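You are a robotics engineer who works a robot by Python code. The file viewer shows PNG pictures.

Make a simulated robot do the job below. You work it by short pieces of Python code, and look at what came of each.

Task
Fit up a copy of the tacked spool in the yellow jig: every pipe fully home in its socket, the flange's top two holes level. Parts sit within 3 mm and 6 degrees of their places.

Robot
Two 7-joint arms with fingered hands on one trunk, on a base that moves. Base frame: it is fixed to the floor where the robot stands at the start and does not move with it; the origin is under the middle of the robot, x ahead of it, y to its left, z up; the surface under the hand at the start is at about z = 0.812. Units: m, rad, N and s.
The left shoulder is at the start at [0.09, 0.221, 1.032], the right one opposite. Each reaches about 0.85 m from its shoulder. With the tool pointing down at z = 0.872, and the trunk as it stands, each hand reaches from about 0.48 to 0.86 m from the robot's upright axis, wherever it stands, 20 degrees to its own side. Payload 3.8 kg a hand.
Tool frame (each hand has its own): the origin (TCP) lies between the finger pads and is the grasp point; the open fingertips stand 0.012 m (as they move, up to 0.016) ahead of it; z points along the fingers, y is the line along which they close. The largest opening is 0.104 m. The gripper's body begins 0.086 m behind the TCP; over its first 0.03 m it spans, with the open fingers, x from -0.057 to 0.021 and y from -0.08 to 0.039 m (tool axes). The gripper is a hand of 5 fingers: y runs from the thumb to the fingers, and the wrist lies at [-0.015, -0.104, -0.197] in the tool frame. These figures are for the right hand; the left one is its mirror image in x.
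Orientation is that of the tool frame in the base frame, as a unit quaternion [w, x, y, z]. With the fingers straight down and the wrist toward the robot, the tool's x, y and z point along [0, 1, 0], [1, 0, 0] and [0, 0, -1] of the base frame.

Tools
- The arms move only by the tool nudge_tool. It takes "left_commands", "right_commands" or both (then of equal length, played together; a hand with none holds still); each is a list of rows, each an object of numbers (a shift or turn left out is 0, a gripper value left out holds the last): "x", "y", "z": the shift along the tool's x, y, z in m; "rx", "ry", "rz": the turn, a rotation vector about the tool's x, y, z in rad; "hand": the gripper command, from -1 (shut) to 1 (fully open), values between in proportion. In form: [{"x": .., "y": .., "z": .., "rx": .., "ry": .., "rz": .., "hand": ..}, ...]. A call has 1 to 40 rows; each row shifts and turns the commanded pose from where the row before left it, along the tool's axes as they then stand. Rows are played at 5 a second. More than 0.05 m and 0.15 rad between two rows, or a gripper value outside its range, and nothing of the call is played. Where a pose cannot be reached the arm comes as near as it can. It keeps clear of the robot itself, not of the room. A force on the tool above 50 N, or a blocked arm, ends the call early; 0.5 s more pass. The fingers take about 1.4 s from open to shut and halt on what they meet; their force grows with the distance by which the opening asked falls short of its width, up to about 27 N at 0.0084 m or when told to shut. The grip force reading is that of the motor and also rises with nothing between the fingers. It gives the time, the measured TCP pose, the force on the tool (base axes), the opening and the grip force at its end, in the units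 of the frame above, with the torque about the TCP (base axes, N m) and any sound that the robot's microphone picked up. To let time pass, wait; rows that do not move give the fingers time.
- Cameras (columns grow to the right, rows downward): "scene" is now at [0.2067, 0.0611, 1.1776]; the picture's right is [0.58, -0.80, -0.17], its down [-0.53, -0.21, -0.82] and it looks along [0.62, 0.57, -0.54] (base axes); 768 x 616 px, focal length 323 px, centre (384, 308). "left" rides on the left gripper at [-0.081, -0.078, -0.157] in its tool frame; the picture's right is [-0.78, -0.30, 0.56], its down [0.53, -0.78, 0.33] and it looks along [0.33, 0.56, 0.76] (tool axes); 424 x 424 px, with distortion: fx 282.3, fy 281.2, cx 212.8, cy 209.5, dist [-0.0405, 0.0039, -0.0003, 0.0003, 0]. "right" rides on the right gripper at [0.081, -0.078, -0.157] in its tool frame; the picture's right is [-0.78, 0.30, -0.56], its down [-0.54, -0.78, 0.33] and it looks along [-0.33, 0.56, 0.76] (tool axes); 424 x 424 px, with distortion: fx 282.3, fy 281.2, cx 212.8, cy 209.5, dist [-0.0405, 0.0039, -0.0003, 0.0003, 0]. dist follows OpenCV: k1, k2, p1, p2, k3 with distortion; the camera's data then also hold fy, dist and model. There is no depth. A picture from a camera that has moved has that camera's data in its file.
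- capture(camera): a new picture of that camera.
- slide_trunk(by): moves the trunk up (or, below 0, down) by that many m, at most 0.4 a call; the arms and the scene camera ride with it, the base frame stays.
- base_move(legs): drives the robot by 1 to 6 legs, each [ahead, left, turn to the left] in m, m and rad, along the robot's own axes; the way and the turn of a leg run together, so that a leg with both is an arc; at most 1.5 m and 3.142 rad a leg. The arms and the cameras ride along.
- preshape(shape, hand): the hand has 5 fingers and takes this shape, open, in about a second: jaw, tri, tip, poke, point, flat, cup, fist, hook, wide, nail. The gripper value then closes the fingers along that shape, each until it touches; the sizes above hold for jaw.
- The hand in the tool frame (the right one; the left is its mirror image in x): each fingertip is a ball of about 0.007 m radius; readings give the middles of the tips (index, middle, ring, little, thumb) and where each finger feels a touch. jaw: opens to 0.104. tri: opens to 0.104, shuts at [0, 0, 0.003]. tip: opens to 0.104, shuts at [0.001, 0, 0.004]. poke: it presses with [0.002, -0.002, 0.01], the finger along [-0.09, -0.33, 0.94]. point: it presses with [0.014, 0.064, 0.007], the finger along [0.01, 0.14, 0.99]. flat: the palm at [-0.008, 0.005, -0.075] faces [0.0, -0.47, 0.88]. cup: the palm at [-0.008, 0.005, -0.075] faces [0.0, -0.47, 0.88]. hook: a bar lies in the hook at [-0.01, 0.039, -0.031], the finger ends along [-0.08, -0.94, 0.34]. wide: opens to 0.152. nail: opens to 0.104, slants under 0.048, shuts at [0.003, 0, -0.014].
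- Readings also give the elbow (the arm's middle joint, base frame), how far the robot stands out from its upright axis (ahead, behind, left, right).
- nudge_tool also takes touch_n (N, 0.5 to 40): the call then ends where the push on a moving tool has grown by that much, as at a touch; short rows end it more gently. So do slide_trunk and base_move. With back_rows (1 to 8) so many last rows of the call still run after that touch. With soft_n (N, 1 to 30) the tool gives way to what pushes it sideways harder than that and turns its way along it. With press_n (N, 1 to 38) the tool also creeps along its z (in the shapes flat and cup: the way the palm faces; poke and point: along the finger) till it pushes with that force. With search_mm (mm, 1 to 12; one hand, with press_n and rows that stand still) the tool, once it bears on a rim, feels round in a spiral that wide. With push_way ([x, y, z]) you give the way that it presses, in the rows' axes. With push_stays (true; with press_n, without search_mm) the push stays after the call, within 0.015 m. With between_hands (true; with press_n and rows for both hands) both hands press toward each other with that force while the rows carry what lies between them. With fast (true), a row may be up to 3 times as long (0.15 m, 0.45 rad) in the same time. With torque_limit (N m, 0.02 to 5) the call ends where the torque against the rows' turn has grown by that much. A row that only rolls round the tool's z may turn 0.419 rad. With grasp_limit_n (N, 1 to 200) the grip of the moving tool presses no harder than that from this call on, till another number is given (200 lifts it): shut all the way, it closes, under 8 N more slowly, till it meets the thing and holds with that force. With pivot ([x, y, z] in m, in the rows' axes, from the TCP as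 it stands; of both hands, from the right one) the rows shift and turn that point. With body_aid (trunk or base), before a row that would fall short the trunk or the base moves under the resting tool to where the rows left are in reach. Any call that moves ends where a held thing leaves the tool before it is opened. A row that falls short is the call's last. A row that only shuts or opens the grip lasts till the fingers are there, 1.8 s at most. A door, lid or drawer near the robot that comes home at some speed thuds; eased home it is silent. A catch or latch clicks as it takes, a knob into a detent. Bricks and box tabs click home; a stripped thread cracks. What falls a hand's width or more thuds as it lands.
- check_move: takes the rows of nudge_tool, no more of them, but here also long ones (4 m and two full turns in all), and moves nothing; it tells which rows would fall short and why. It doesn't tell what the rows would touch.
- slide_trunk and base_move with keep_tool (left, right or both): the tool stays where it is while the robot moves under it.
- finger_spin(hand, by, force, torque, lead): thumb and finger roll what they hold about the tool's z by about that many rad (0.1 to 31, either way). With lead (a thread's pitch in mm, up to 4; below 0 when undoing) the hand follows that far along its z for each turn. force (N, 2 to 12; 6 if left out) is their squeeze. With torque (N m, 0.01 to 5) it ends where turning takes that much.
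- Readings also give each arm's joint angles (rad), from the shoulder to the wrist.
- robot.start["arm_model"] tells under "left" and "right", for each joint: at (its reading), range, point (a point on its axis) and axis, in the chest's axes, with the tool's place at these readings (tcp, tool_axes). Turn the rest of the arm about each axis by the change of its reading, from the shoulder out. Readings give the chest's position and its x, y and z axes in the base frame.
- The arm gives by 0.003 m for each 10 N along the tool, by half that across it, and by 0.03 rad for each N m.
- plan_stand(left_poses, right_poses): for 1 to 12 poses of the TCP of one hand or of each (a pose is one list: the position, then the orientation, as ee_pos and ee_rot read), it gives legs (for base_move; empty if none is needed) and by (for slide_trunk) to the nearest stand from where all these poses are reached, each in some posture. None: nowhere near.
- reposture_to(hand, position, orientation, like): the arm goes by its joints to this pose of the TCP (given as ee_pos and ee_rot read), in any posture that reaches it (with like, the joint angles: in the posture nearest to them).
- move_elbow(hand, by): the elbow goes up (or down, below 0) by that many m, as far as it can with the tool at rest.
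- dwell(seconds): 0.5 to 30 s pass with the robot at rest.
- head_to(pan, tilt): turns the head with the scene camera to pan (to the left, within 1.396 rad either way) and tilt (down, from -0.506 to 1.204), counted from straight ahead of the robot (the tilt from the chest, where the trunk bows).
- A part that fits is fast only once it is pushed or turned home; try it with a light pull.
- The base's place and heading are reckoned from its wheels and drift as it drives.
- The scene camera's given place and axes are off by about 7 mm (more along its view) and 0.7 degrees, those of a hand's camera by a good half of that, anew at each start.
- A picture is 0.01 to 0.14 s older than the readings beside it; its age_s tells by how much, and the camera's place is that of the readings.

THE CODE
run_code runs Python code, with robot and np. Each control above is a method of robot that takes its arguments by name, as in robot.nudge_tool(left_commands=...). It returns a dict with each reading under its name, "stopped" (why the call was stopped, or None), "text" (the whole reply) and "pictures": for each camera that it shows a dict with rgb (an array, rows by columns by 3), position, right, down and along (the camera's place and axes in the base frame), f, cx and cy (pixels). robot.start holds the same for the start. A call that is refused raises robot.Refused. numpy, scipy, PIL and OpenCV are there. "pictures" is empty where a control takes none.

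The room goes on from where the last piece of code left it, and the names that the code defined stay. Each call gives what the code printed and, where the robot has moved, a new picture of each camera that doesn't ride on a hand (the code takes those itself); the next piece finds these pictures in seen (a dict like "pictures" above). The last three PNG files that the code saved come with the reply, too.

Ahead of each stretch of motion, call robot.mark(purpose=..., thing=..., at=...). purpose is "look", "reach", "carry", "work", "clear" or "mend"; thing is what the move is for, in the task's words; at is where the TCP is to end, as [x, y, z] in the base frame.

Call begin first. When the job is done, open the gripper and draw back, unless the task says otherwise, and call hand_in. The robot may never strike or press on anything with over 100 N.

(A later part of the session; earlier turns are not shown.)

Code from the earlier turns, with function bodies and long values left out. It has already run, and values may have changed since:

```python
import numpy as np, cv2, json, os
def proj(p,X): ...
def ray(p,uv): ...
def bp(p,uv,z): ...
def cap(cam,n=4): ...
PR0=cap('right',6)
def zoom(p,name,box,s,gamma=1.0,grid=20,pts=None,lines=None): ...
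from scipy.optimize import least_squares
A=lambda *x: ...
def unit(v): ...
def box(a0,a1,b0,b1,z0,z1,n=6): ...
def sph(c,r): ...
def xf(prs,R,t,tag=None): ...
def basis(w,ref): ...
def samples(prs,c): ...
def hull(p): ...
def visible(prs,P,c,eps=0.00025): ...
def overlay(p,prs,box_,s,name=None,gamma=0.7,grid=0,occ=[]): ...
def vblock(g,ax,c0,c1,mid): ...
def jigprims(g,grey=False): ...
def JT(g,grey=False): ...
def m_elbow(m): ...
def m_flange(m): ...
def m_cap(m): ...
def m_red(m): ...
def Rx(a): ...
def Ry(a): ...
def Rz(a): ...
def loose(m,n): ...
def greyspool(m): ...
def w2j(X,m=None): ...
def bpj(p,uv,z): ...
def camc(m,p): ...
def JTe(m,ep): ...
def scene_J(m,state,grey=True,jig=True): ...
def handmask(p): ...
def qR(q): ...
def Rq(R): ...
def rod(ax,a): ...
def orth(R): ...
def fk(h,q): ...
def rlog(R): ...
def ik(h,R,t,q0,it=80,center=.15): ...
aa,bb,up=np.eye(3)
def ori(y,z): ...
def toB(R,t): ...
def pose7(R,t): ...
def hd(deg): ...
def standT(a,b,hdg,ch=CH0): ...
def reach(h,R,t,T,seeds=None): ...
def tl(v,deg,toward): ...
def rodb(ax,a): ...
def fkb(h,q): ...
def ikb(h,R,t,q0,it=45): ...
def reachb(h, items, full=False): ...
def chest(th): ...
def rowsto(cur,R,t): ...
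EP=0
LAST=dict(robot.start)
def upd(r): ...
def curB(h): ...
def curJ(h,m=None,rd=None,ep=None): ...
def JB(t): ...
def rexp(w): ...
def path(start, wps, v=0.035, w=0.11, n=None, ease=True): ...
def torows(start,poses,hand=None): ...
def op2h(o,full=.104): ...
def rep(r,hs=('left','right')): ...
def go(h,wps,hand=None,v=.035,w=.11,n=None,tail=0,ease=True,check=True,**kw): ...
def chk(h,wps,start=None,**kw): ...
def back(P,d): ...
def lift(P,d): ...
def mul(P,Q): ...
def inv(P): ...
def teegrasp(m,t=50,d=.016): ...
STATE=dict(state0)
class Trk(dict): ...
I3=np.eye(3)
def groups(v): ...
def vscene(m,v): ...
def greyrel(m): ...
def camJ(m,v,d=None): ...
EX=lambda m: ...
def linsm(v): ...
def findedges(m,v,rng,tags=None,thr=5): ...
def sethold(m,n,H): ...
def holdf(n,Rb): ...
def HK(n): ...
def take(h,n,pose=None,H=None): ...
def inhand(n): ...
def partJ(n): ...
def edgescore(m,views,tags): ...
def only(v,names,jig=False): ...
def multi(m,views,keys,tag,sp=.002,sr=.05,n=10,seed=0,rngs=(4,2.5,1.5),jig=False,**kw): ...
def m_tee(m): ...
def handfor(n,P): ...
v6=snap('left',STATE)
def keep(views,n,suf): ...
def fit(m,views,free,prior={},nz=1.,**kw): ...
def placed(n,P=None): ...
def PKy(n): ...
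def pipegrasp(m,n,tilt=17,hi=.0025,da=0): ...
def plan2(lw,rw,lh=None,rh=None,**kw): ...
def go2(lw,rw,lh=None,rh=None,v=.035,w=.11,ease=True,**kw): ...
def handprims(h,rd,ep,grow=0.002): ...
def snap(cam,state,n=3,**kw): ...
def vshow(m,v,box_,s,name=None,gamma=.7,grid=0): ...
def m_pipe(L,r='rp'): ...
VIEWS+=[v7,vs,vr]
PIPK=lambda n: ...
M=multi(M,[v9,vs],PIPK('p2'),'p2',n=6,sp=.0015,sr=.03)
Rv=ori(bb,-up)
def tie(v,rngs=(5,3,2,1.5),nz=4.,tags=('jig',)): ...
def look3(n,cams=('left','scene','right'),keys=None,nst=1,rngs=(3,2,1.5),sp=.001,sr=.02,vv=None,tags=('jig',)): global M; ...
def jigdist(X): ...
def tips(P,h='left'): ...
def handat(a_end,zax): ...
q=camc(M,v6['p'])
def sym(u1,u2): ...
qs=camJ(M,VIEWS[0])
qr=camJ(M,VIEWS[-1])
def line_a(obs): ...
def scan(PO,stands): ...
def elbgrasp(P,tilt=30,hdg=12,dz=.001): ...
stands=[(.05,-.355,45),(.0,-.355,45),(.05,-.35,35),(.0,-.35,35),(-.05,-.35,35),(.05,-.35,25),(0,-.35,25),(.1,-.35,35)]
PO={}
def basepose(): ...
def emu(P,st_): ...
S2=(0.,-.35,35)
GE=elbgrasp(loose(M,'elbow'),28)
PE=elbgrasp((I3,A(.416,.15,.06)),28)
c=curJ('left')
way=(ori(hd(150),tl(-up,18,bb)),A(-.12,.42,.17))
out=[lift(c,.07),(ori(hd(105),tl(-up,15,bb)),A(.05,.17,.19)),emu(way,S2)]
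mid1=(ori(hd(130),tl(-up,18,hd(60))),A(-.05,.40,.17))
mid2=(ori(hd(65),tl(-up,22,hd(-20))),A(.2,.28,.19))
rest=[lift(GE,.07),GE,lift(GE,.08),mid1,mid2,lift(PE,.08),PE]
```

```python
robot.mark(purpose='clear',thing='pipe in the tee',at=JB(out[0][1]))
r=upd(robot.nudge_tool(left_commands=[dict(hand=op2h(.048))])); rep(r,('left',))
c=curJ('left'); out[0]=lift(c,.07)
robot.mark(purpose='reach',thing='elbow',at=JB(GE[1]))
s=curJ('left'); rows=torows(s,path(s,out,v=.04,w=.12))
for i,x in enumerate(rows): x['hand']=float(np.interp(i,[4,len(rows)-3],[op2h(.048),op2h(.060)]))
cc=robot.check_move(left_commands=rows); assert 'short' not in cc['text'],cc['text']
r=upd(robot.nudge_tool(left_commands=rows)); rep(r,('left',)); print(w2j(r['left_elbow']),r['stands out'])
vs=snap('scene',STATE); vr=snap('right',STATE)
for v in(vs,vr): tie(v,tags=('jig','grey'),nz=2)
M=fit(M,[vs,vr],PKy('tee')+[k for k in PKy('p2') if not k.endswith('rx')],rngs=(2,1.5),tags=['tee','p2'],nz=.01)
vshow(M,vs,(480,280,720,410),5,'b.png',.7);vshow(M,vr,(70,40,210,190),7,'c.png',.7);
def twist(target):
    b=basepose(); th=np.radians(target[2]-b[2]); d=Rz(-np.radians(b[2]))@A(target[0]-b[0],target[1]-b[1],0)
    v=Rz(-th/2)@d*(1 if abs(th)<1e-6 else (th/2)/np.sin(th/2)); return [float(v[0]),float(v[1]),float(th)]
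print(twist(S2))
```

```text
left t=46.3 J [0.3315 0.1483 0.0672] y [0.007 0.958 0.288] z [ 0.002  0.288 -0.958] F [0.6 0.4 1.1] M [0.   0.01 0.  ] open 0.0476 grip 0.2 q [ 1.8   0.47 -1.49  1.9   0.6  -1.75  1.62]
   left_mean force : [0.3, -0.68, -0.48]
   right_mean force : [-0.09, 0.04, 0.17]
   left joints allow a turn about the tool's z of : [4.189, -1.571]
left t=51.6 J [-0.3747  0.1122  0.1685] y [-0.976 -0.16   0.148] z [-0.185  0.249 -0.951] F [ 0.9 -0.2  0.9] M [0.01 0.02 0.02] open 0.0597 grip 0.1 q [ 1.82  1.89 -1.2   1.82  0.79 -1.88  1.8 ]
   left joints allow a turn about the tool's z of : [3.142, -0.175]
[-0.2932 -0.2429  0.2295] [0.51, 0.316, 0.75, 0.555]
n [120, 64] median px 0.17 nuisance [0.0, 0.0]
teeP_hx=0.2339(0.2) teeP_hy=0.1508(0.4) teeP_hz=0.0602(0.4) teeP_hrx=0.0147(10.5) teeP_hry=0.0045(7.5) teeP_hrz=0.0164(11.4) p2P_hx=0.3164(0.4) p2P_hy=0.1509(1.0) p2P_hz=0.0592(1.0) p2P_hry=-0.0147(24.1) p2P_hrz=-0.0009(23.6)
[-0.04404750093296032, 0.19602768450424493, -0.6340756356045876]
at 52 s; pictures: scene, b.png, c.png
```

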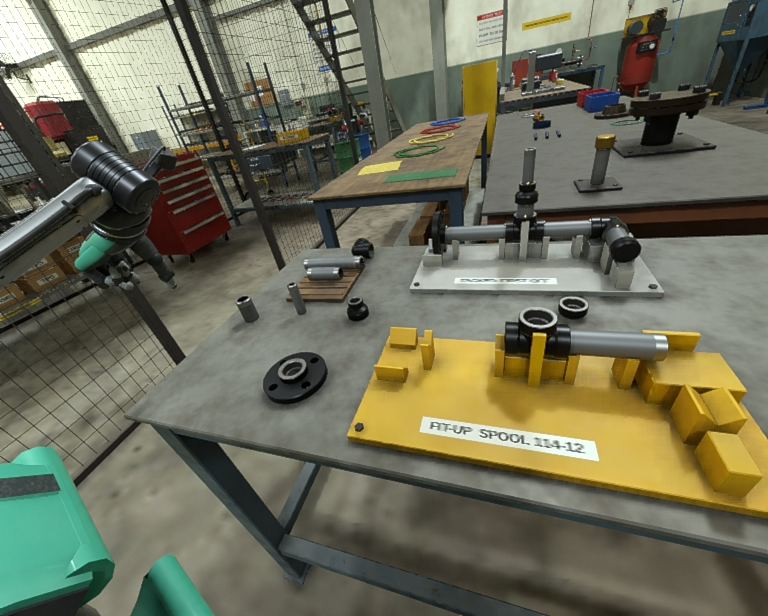

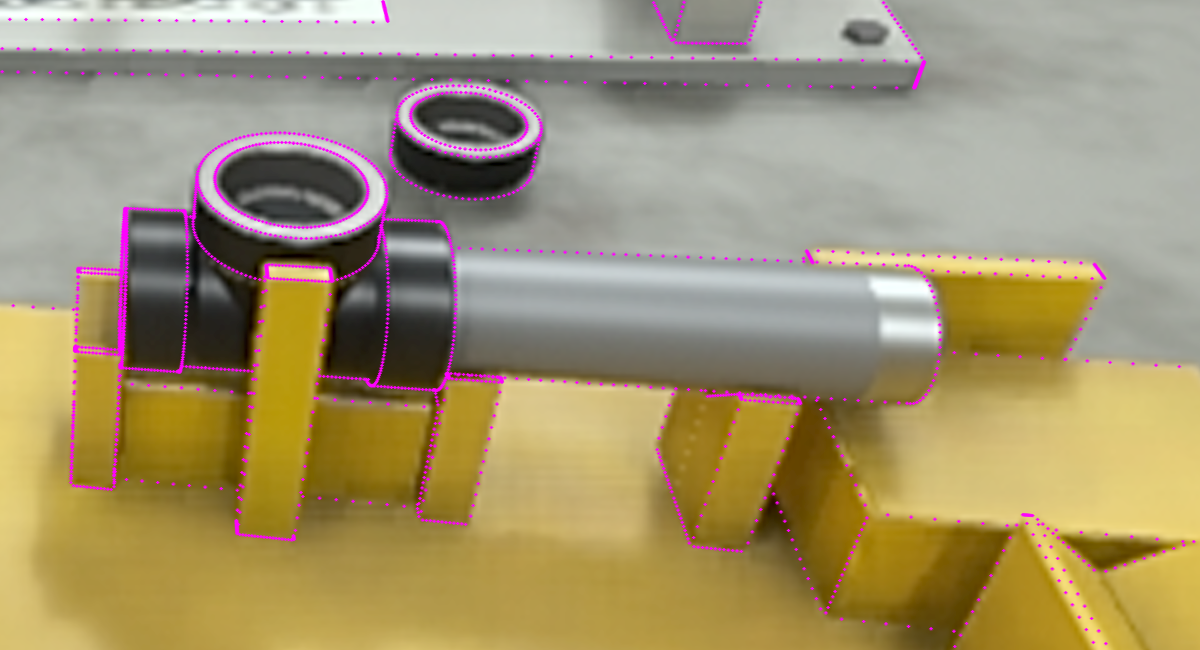

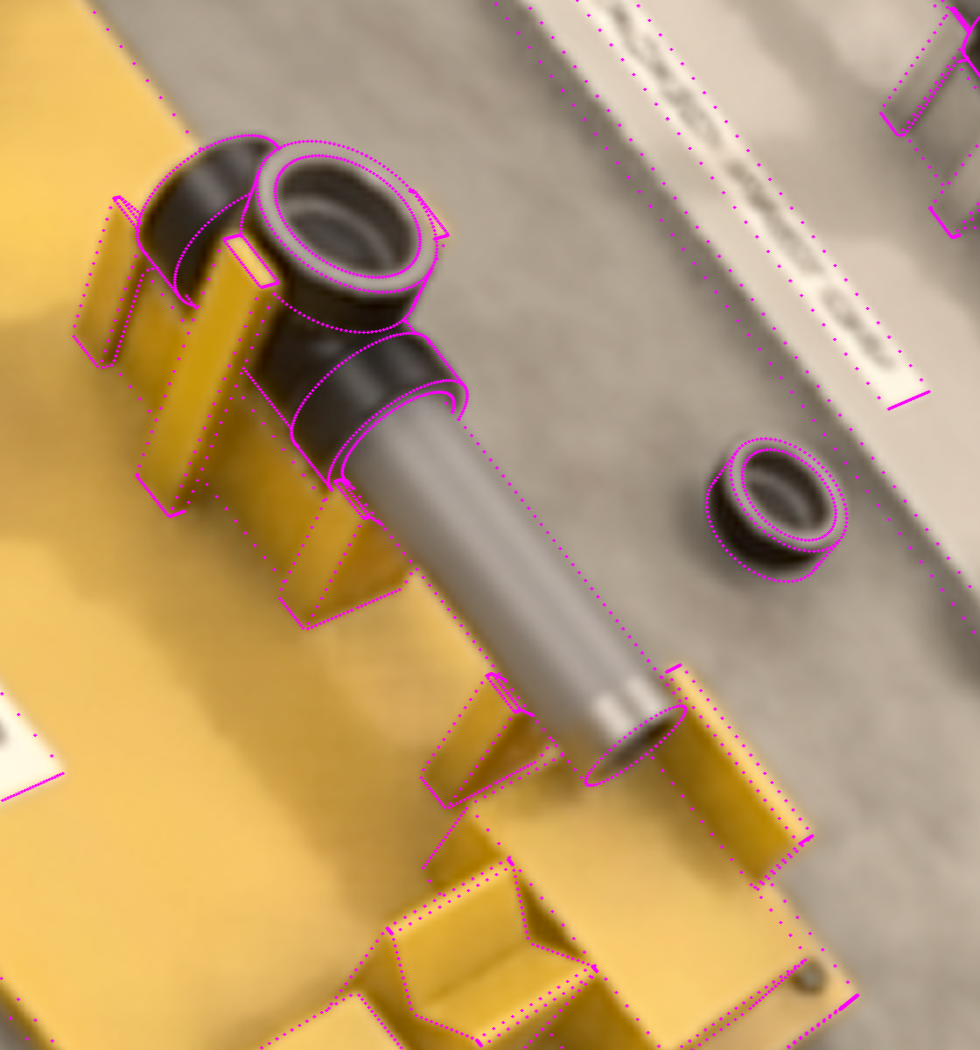

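```python
def newepoch():
    global EP
    so='' if EP==0 else '_%d'%EP; EP+=1
    for k in('x0','y0','th'): M[k+'_%d'%EP]=M[k+so]
def register(cams=('scene',),rngs=(8,5,3,2,1.5),shift=True):
    global M
    vv=[snap(c,STATE) for c in cams]; ks=[k+'_%d'%EP for k in('x0','y0','th')]
    pr={k:(M[k],.05) for k in ks}
    M=fit(M,vv,ks,pr,rngs=rngs,tags=['jig','grey','flange','tee','cap','red']); 
    for v in vv: v['occ']=handprims('left',LAST,EP)+handprims('right',LAST,EP)
    print('base at',basepose()); return vv
r=upd(robot.base_move(legs=[twist(S2)])); newepoch(); rep(r); print(r['robot x, y, heading'],basepose(),r['stands out'])
vs=snap('scene',STATE); vshow(M,vs,(0,0,768,616),1.7,'a.png',.8);
```

```text
left t=53.8 J [-0.1215  0.4209  0.1684] y [-0.876  0.457  0.151] z [-0.001  0.313 -0.95 ] F [0.2 0.3 0.7] M [ 0.02  0.02 -0.01] open 0.0597 grip 0.0 q [ 1.82  1.89 -1.2   1.83  0.79 -1.88  1.8 ]
right t=53.8 J [ 0.4728 -0.2784  0.3109] y [0.256 0.967 0.004] z [-0.     0.004 -1.   ] F [ 0.8 -0.8 -0.4] M [0.01 0.04 0.02] open 0.1035 grip 0.1 q [ 2.23  1.18 -1.05  1.94 -1.19  1.66 -2.92]
[0.0245, 0.1941, -0.639] (np.float64(0.0038377316899758694), np.float64(-0.34194353422002327), np.float64(34.71785470335838)) [0.511, 0.371, 0.749, 0.556]
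at 54 s; pictures: scene, a.png
```

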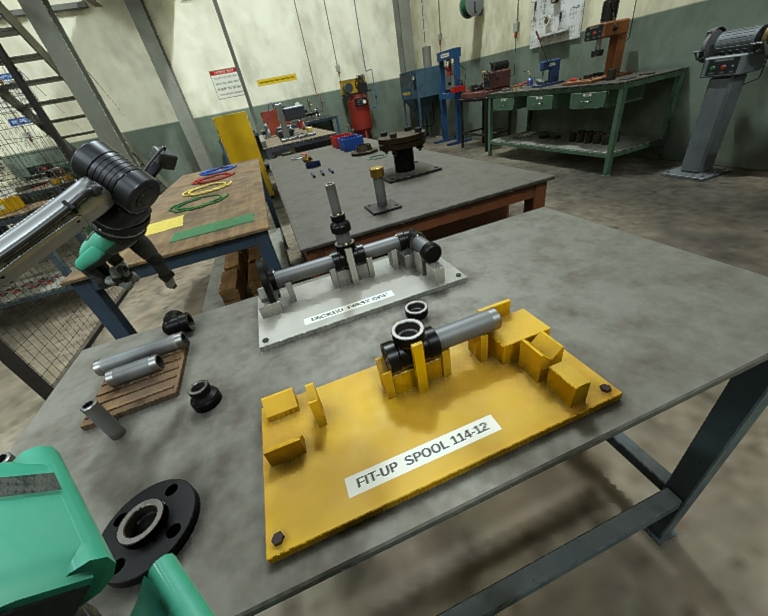

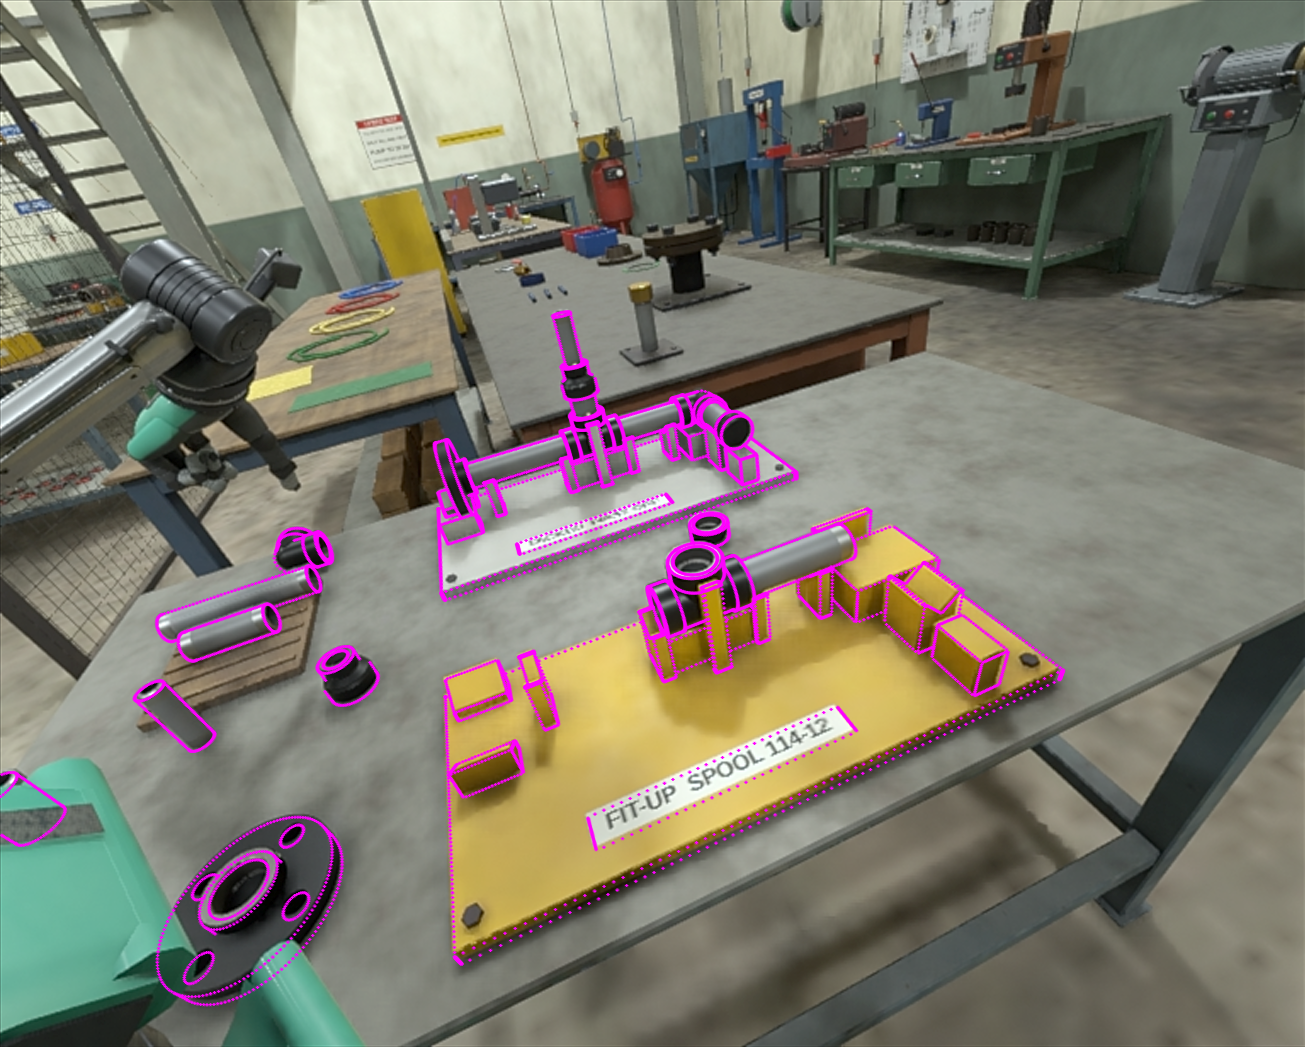

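```python
print(r['text'][-400:])
vv=register(('scene','left','right'))
vv1=vv
zoom(vv[0]['p'],'b.png',(420,340,768,616),3,.7)
GE=elbgrasp(loose(M,'elbow'),28)
r=go('left',[lift(GE,.07)],v=.035,w=.12); print(w2j(r['left_elbow']))
v10=snap('left',STATE); tie(v10,tags=('grey','p1','p3','p5','red','jig'))
print(camJ(M,v10)['position']-camJ(M,dict(v10,nz=0))['position'])
vshow(M,v10,(0,0,424,424),3,'a.png',.7);
```

```text
nt angles: [2.229, 1.182, -1.047, 1.936, -1.194, 1.66, -2.916]
right_elbow: [-0.0987, -0.3148, 1.0963]
trunk travel left (down, up): [-0.124, 0.333]
robot x, y, heading: [0.0245, 0.1941, -0.639]
stands out: [0.511, 0.371, 0.749, 0.556]
chest position: [0.0627, 0.165, 1.0425]
chest axes: [[0.7683, -0.5732, -0.2849], [0.5982, 0.8013, 0.0009], [0.2278, -0.1711, 0.9585]]
head pan, tilt: [0.649, 0.351]
n [1099, 0, 297] median px 0.15 nuisance [0.9, 0.0, 0.8]
x0_1=0.3497(0.4) y0_1=0.3089(0.4) th_1=0.3241(0.9)
base at (np.float64(0.005324163566441339), np.float64(-0.3448081877366152), np.float64(34.819810595351235))
left t=56.6 J [-0.1878  0.5711  0.0825] y [-0.978 -0.208 -0.003] z [-0.094  0.458 -0.884] F [ 0.1  0.6 -0.5] M [0.01 0.04 0.02] open 0.0597 grip 0.0 q [ 1.75  1.34 -1.24  0.68  0.6  -1.62  2.17]
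   left joints allow a turn about the tool's z of : [1.92, -0.175]
[-0.1298  0.1741  0.2184]
[0. 0. 0.]
at 57 s; pictures: scene, b.png, a.png
```

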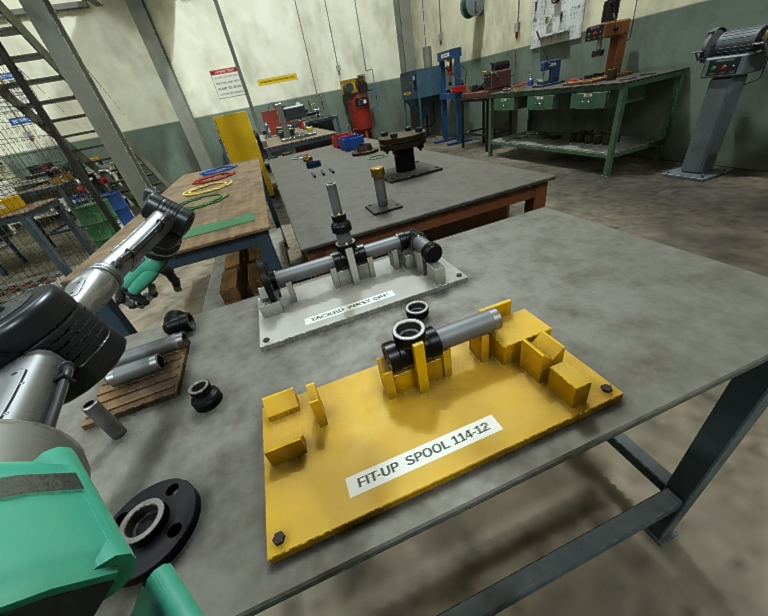

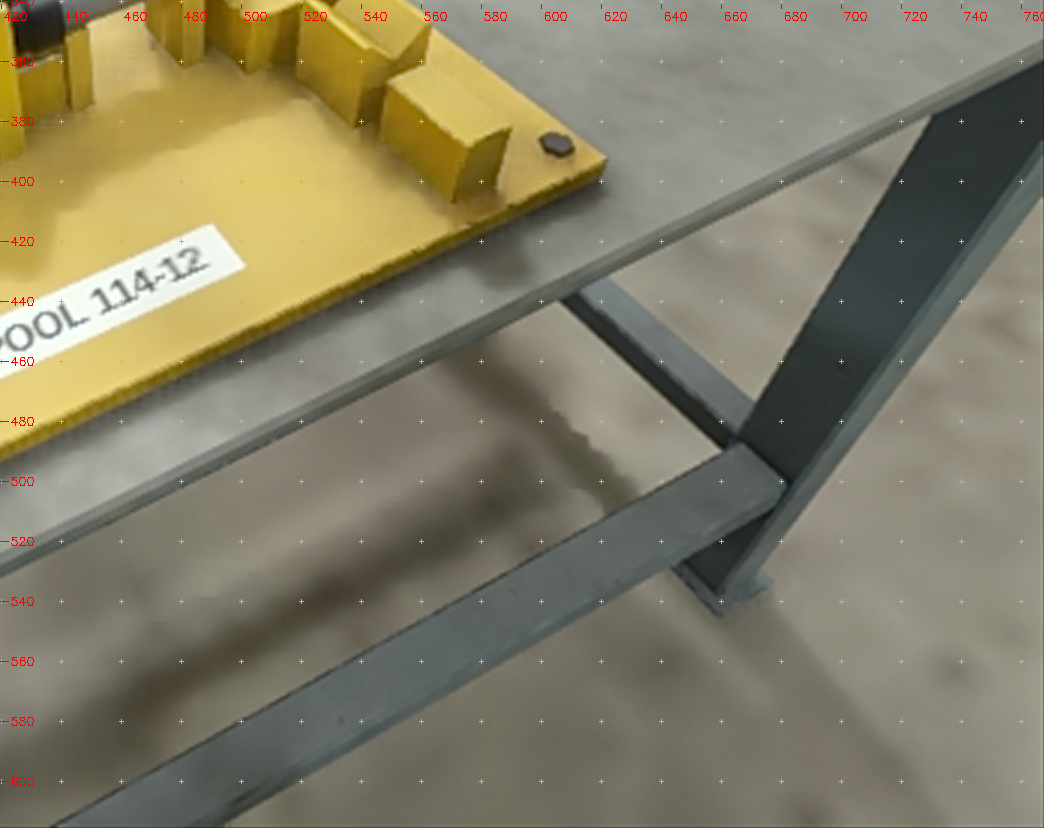

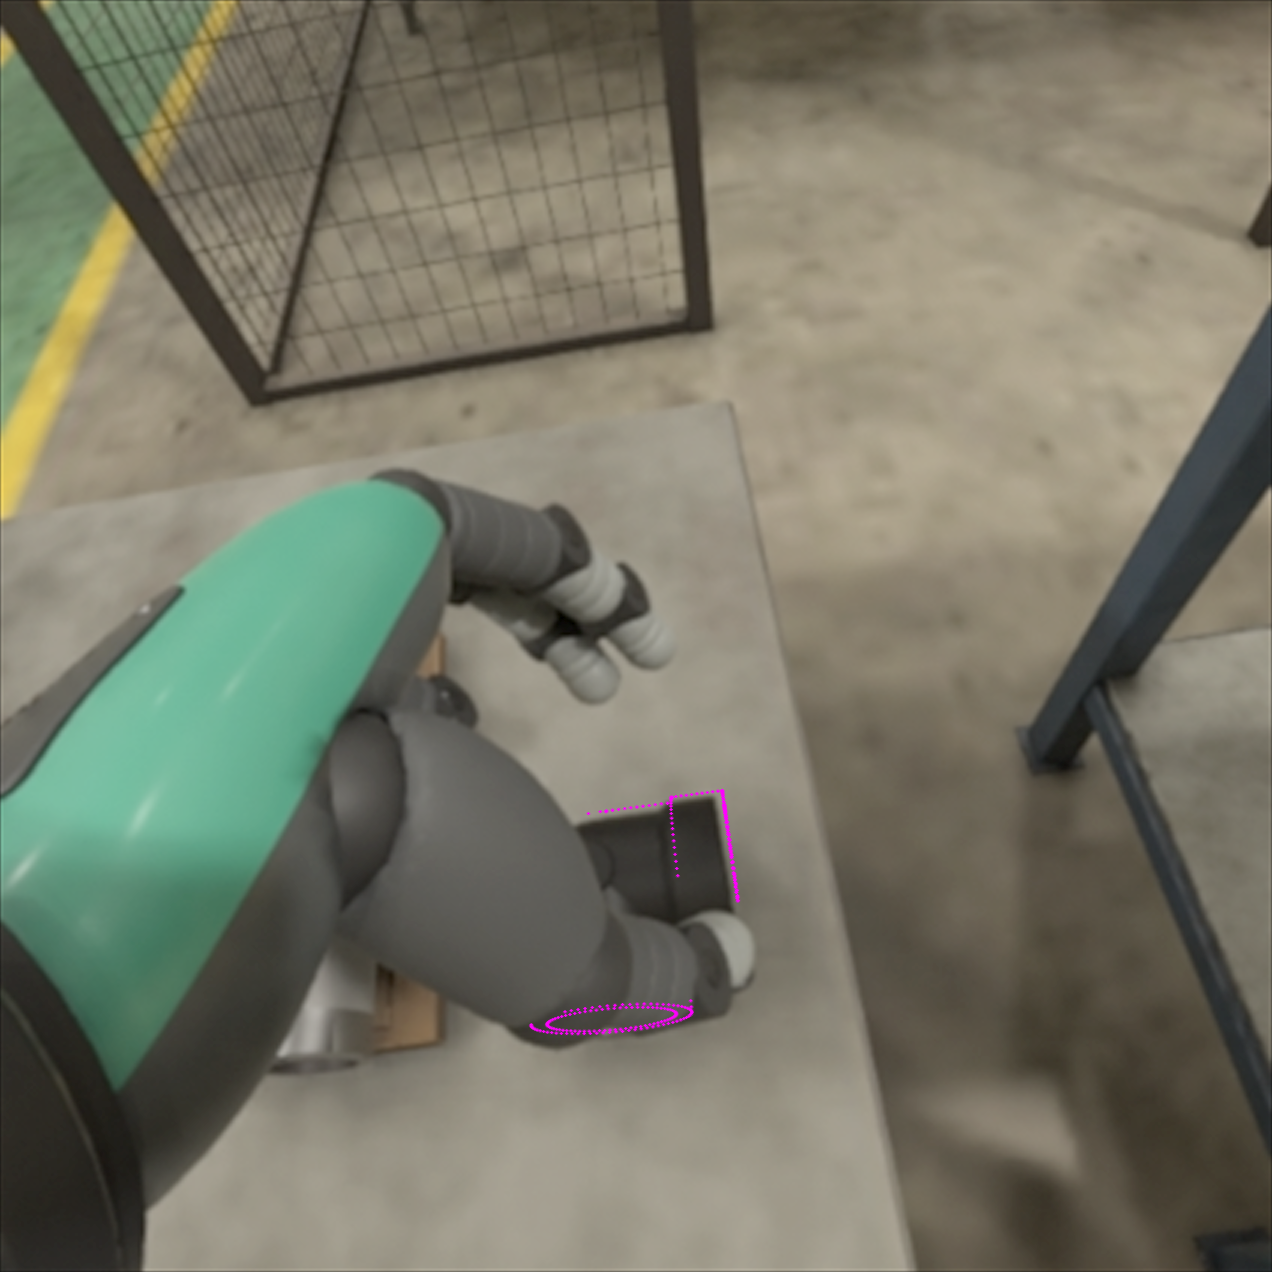

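```python
v10['occ']=handprims('left',LAST,EP,grow=0.)
Me=multi(M,[v10],['elbow_a','elbow_b'],'elbow',n=3,sp=.001,rngs=(4,2,1.5)); print(M['elbow_a'],M['elbow_b'],M['elbow_y'])
vshow(Me,v10,(170,240,290,370),7,'a.png',.6)
GE=elbgrasp(loose(Me,'elbow'),28)
print(tips(mul(inv(loose(Me,'elbow')),GE)))
r=go('left',[lift(GE,.028)],v=.02); print('err',curJ('left')[1]-lift(GE,.028)[1])
v11=snap('left',STATE); v11['occ']=handprims('left',LAST,EP,grow=0.)
Me=multi(Me,[v11],['elbow_a','elbow_b'],'elbow',n=3,sp=.001,rngs=(4,2,1.5))
vshow(Me,v11,(140,170,300,370),5,'b.png',.6);
```

```text
35.4 [-0.1863  0.5454]
35.4 [-0.1863  0.5453]
35.4 [-0.1863  0.5453]
-0.1880131258145408 0.5471375463322746 3.1430739816520665
[[ 0.0373 -0.0255  0.005 ]
 [ 0.034  -0.0104 -0.0038]
 [-0.0178  0.0222  0.0426]
 [-0.0217  0.033   0.0421]
 [-0.0383 -0.0328  0.0003]]
left t=57.7 J [-0.1849  0.5685  0.0443] y [-0.976 -0.216 -0.003] z [-0.098  0.458 -0.883] F [-0.4  0.1  0. ] M [-0.03  0.    0.02] open 0.0597 grip 0.0 q [ 1.63  1.35 -1.25  0.71  0.68 -1.57  2.26]
   left joints allow a turn about the tool's z of : [1.92, -0.175]
err [ 0.     -0.0008  0.0012]
34.9 [-0.1863  0.5461]
34.9 [-0.1863  0.5461]
34.9 [-0.1863  0.5461]
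at 58 s; pictures: scene, a.png, b.png
```

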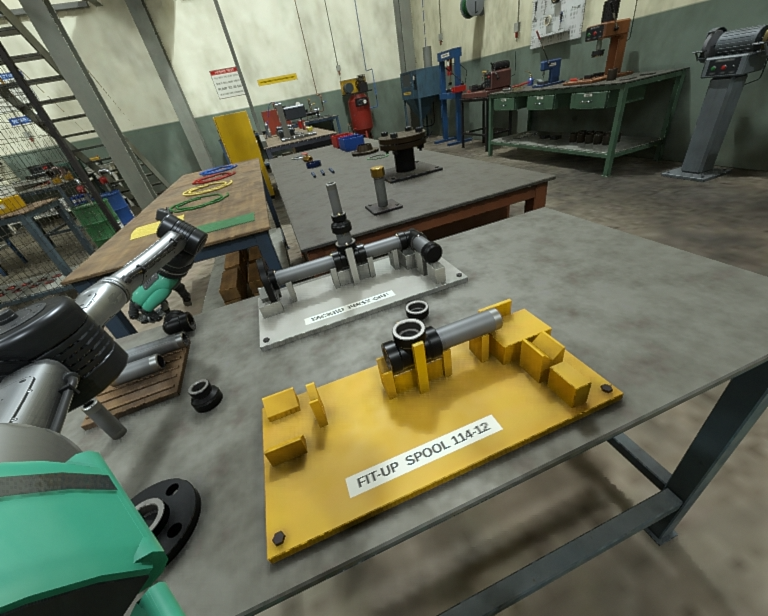

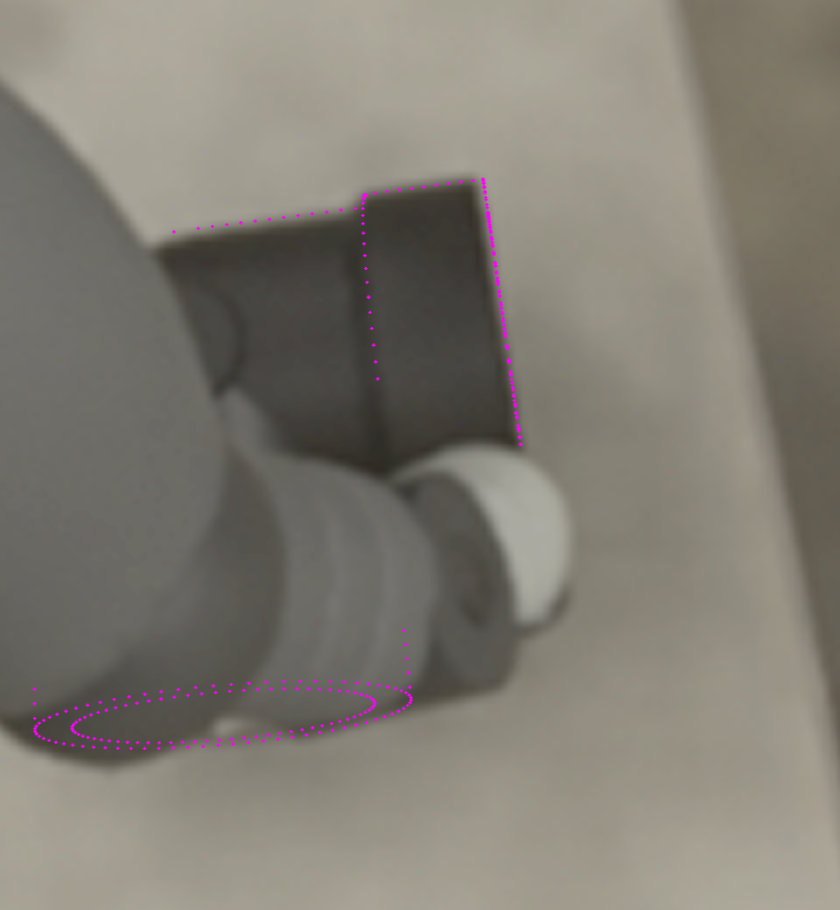

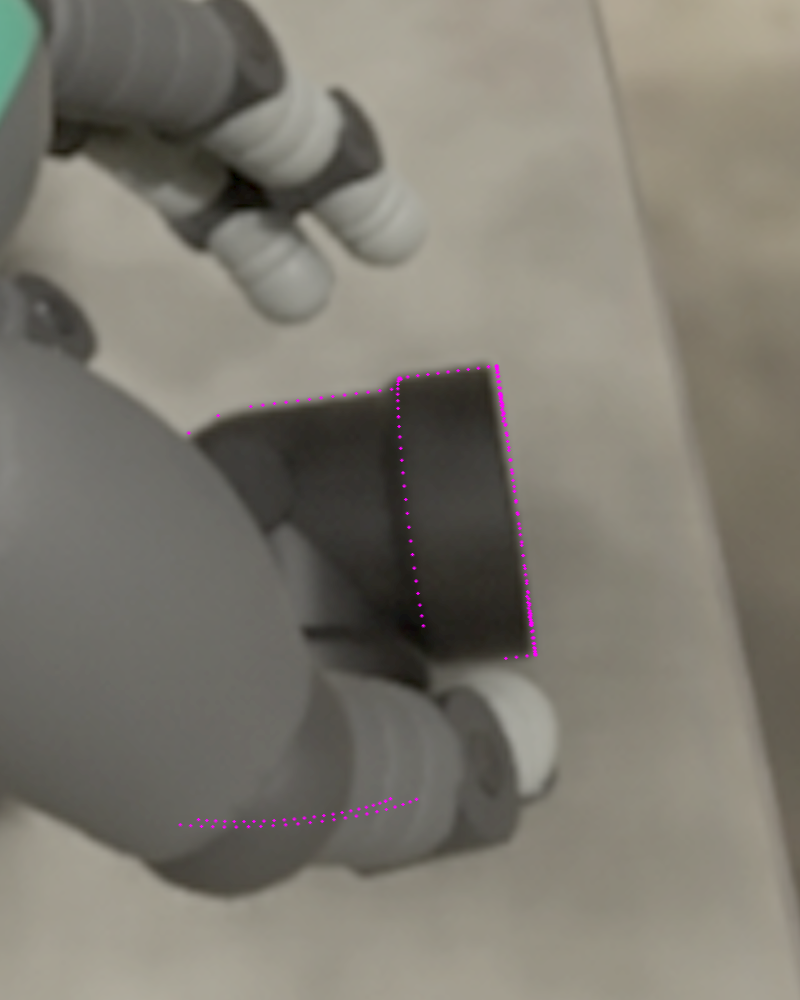

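```python
def elbgrasp(P,tilt=25,hdg=14,dz=.0015,tb=-.0338):
    y=hd(hdg); x=np.cross(y,-up); R=ori(y,tl(-up,tilt,-x)); return mul(P,(R,A(-.001,tb+.027*np.tan(np.radians(hdg)),dz)-.0035*R[:,2]))
GE=elbgrasp(loose(Me,'elbow')); print(tips(mul(inv(loose(Me,'elbow')),GE))[[0,1,4]])
r=go('left',[lift(GE,.015),GE],v=.006,w=.03,touch_n=3,ease=False); print('err',curJ('left')[1]-GE[1])
v12=snap('left',STATE); v12['occ']=handprims('left',LAST,EP,grow=0.)
Me=multi(Me,[v12],['elbow_a','elbow_b'],'elbow',n=2,sp=.001,rngs=(4,2,1.5))
print(tips(mul(inv(loose(Me,'elbow')),curJ('left')))[[0,1,4]])
vshow(Me,v12,(140,170,300,370),5,'b.png',.6); zoom(cap('scene'),'a.png',(110,270,220,360),9,.6);
```

```text
[[ 0.0374 -0.0259  0.0051]
 [ 0.0334 -0.0105 -0.0029]
 [-0.038  -0.0356  0.0008]]
left t=59.4 J [-0.1851  0.5725  0.0154] y [-0.971 -0.238  0.01 ] z [-0.109  0.409 -0.906] F [0.7 0.8 0.4] M [ 0.01 -0.01 -0.01] open 0.0597 grip 0.1 q [ 1.63  1.2  -1.24  0.45  0.66 -1.51  2.19]
   left joints allow a turn about the tool's z of : [1.92, 0.0]
err [-0.0001  0.0008 -0.0003]
18.2 [-0.1865  0.5447]
18.2 [-0.1865  0.5447]
[[ 0.0373 -0.0282  0.0051]
 [ 0.0335 -0.0128 -0.0029]
 [-0.0381 -0.0375  0.0002]]
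at 59 s; pictures: scene, b.png, a.png
```

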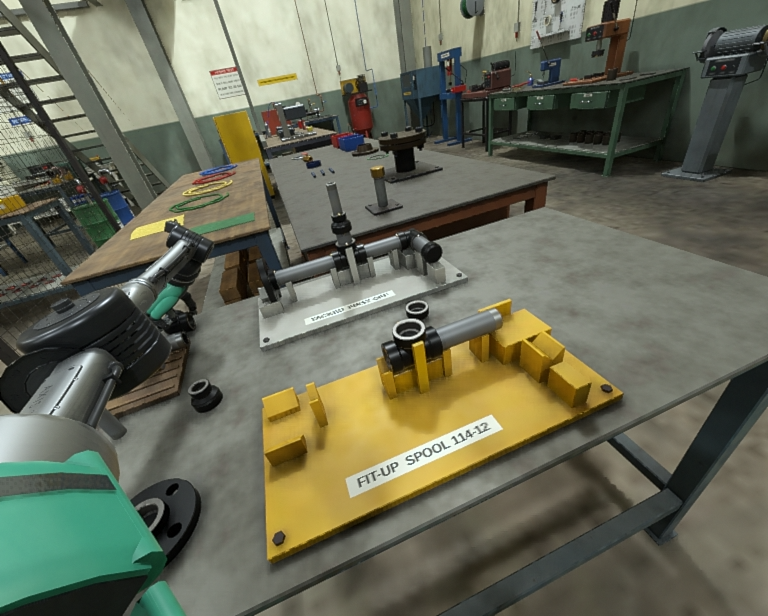

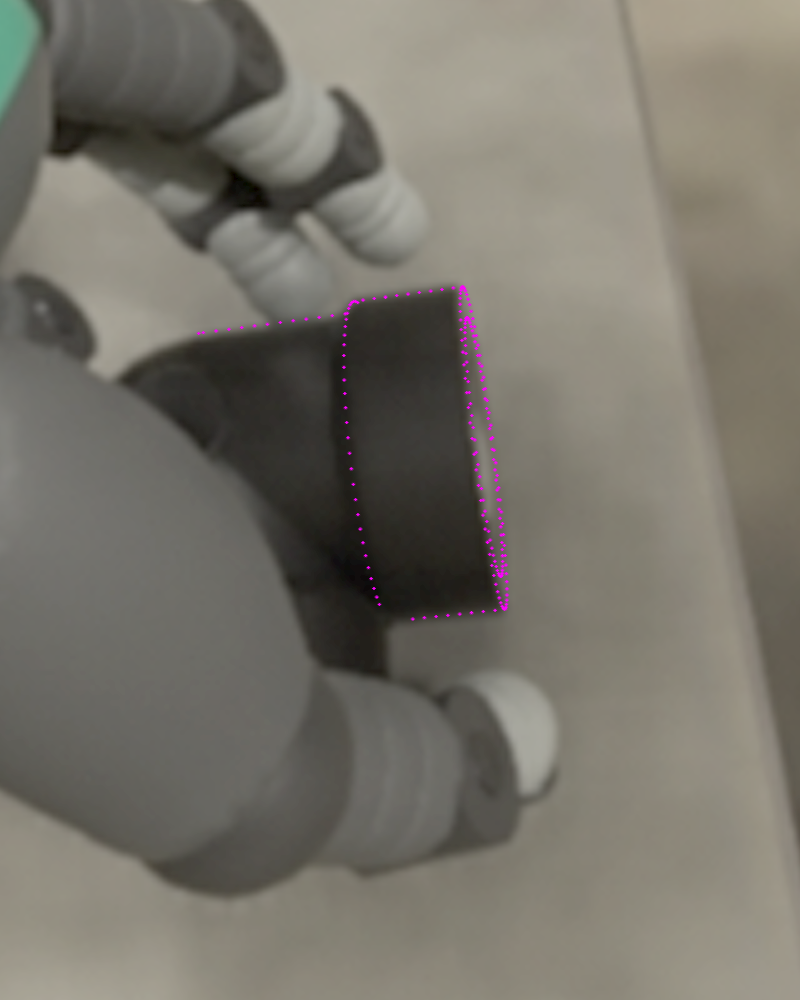

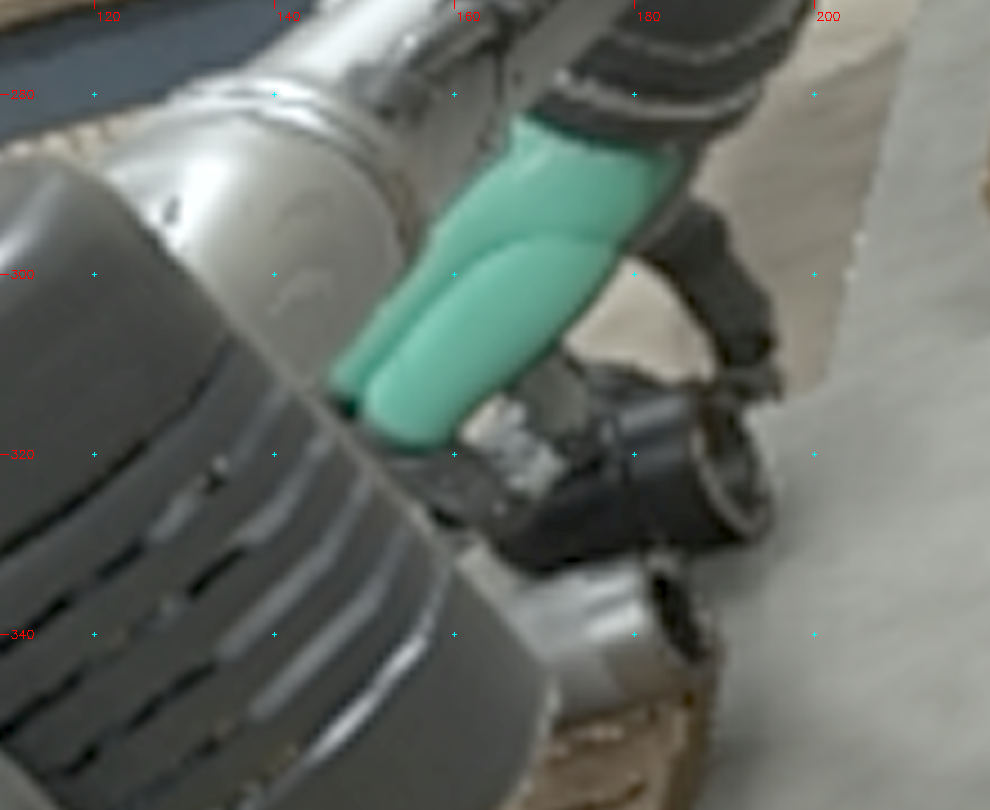

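```python
c=curJ('left'); d=c[0].T@A(0,-.0025,0)
r=upd(robot.nudge_tool(left_commands=[dict(x=float(d[0]),y=float(d[1]),z=float(d[2])),dict(hand=-1.)])); rep(r,('left',)); print(r['left_fingertips'])
take('left','elbow',pose=loose(Me,'elbow'))
v13=snap('left',STATE); v13['occ']=handprims('left',LAST,EP,grow=0.)
print(np.array([t for t in r['left_touch'] if t is not None])@inv(inhand('elbow'))[0].T+inv(inhand('elbow'))[1])
vshow(M,v13,(140,170,300,370),5,'b.png',.6);
```

```text
left t=60.6 J [-0.1859  0.5701  0.0161] y [-0.971 -0.238  0.01 ] z [-0.109  0.409 -0.906] F [ 0.6  1.3 -0.4] M [ 0.01 -0.    0.01] open 0.0417 grip 18.9 q [ 1.61  1.24 -1.23  0.52  0.68 -1.53  2.22]
   left_touch : [[-0.0084, 0.0221, 0.0046], None, None, None, [-0.0001, -0.0235, 0.0028]]
   left joints allow a turn about the tool's z of : [1.92, 0.0]
[[-0.0095, 0.0263, 0.0051], [0.0093, 0.0318, 0.0038], [0.0248, -0.0065, -0.0568], [0.0351, -0.0081, -0.0617], [0.0002, -0.0289, 0.0038]]
[[ 0.0231 -0.0295  0.0047]
 [-0.0231 -0.0322  0.0023]]
at 61 s; pictures: scene, b.png
```

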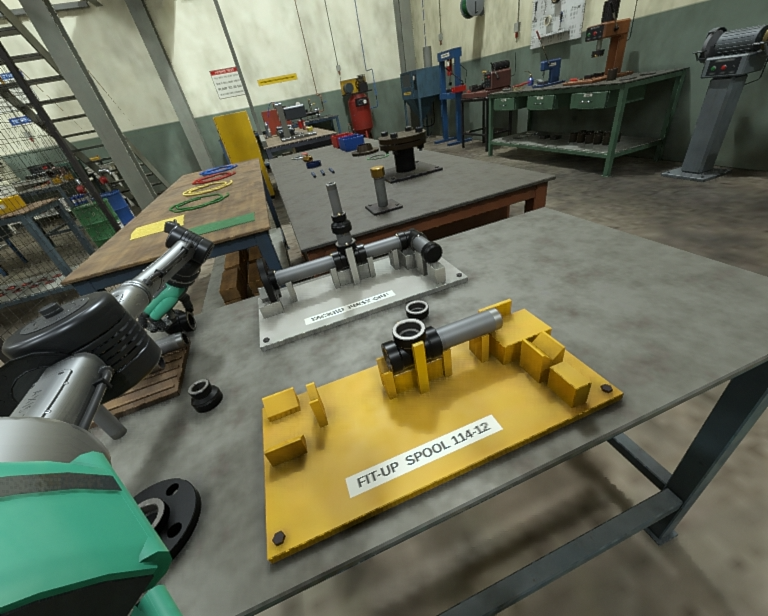

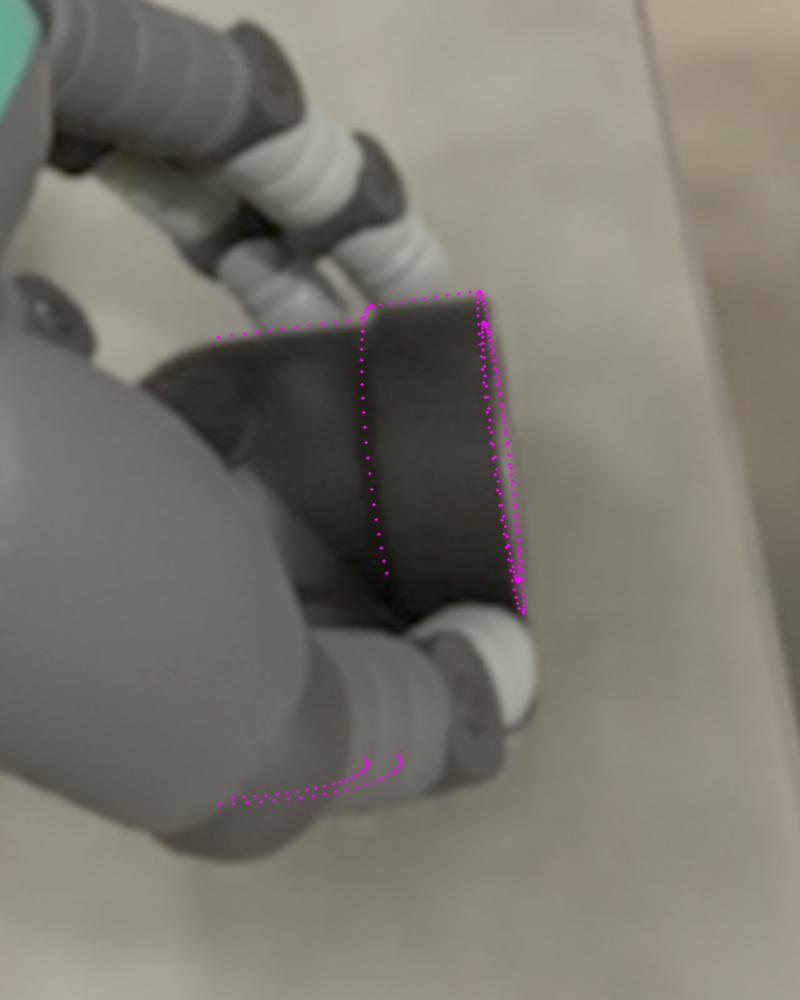

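```python
r=upd(robot.nudge_tool(left_commands=[dict(hand=-1.),dict(x=0.),dict(x=0.)])); rep(r,('left',)); print(r['left_fingertips'])
v13=snap('left',STATE); v13['occ']=handprims('left',LAST,EP,grow=0.)
print(tips(inv(inhand('elbow'))))
vshow(M,v13,(140,170,300,370),5,'b.png',.6);
```

```text
left t=61.5 J [-0.1859  0.5701  0.0159] y [-0.971 -0.238  0.007] z [-0.107  0.411 -0.905] F [-0.2 -0.2 -0.2] M [ 0.02 -0.02 -0.02] open 0.0357 grip 18.6 q [ 1.61  1.24 -1.23  0.52  0.68 -1.53  2.22]
   left_mean force : [-0.39, 0.56, -0.15]
   left_touch : [[-0.0084, 0.022, 0.0036], [0.009, 0.024, 0.0024], None, None, [-0.0012, -0.0227, 0.0035]]
   right_mean force : [-0.09, -0.16, 0.01]
   left joints allow a turn about the tool's z of : [1.92, 0.0]
[[-0.0091, 0.0258, 0.0042], [0.0076, 0.0279, 0.0043], [0.0254, -0.007, -0.0625], [0.0358, -0.0069, -0.0679], [-0.0003, -0.0267, 0.0022]]
[[ 0.0268 -0.029   0.0054]
 [ 0.0254 -0.0139 -0.0018]
 [-0.0196  0.0209  0.0509]
 [-0.0222  0.0323  0.0513]
 [-0.0262 -0.0329  0.0029]]
at 62 s; pictures: scene, b.png
```

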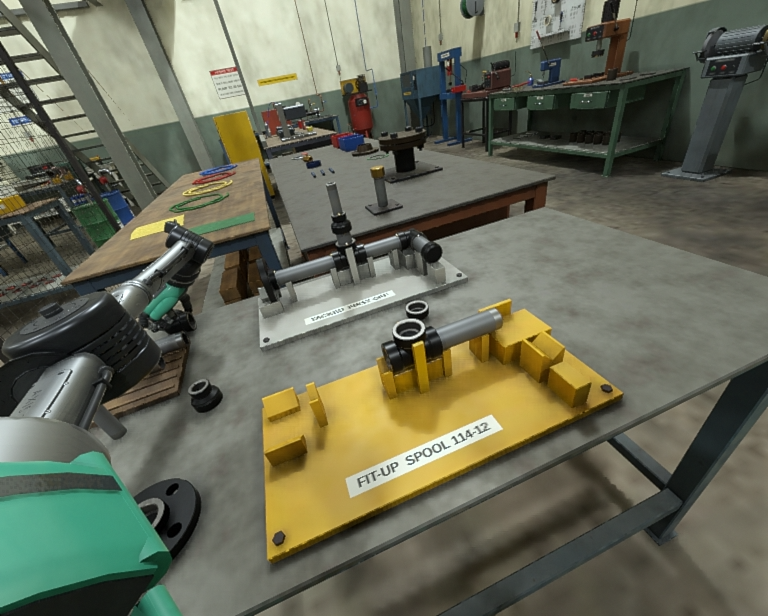

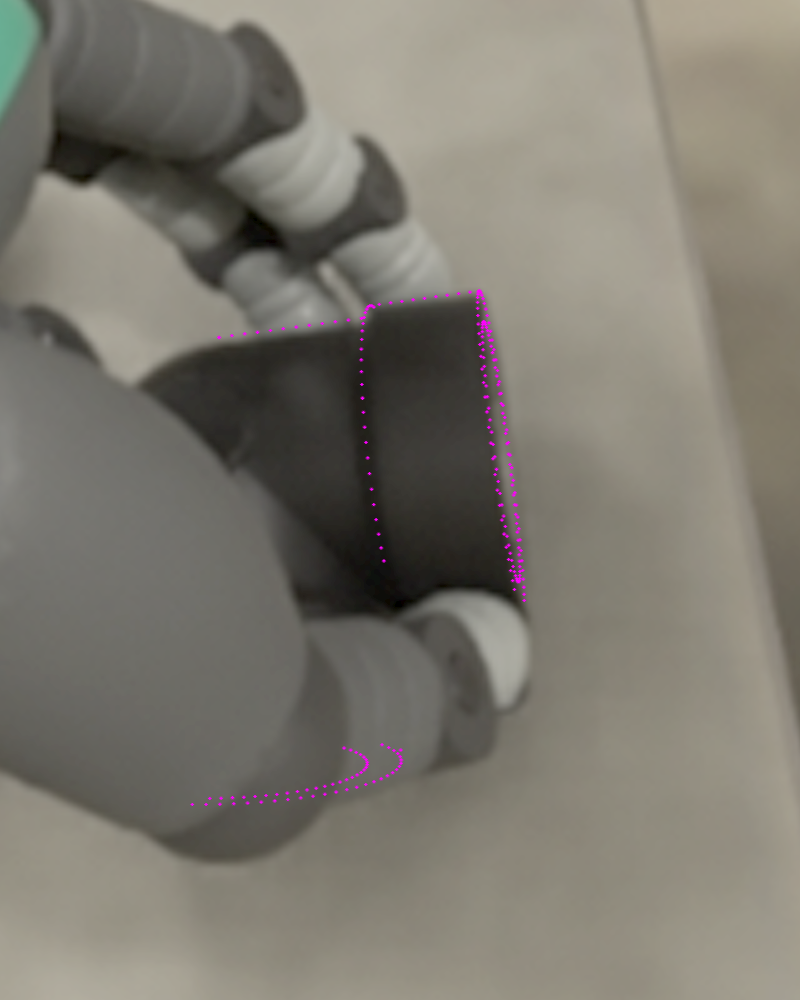

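```python
PE=elbgrasp((I3,A(.417,M['bc'],.06)))
robot.mark(purpose='carry',thing='elbow',at=JB(PE[1]))
c=curJ('left'); r=go('left',[(c[0],c[1]+A(0,-.004,.045))],v=.015); print(r['left_fingertips'])
v14=snap('left',STATE); v14['occ']=handprims('left',LAST,EP,grow=0.); vs=snap('scene',STATE)
M=multi(M,[v14,vs],HK('elbow'),'elbow',n=8,sp=.0015,sr=.06,rngs=(5,3,2,1.5)); print(partJ('elbow'))
vshow(M,v14,(140,170,300,370),5,'b.png',.6); vshow(M,vs,(120,250,230,350),9,'a.png',.6);
```

```text
left t=63.0 J [-0.1857  0.5656  0.061 ] y [-0.971 -0.238  0.01 ] z [-0.109  0.409 -0.906] F [-0.4 -0.9 -4. ] M [0.07 0.02 0.04] open 0.034 grip 27.2 q [ 1.7   1.28 -1.21  0.6   0.6  -1.62  2.17]
   left_touch : [[-0.0076, 0.0227, 0.0032], [0.0094, 0.0232, 0.004], None, None, [-0.0002, -0.0222, 0.0028]]
   left joints allow a turn about the tool's z of : [1.92, 0.0]
[[-0.0071, 0.0262, 0.0037], [0.0091, 0.0273, 0.004], [0.0248, -0.0046, -0.065], [0.0369, -0.0061, -0.0719], [-0.0003, -0.0267, 0.0022]]
45.1 [ 0.0267  0.0038  0.0037 -0.009  -0.3253 -0.0818]
37.8 [ 0.0263  0.0042  0.0023  0.0059 -0.3356 -0.0262]
37.7 [ 0.0263  0.0035  0.0037 -0.0245 -0.3086 -0.0614]
35.9 [ 0.0263  0.0043  0.0022  0.0148 -0.3317 -0.0241]
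(array([[-0.9958,  0.0665,  0.063 ],
       [-0.0831, -0.9454, -0.315 ],
       [ 0.0386, -0.3189,  0.947 ]]), array([-0.1842,  0.5427,  0.0464]))
at 63 s; pictures: scene, b.png, a.png
```

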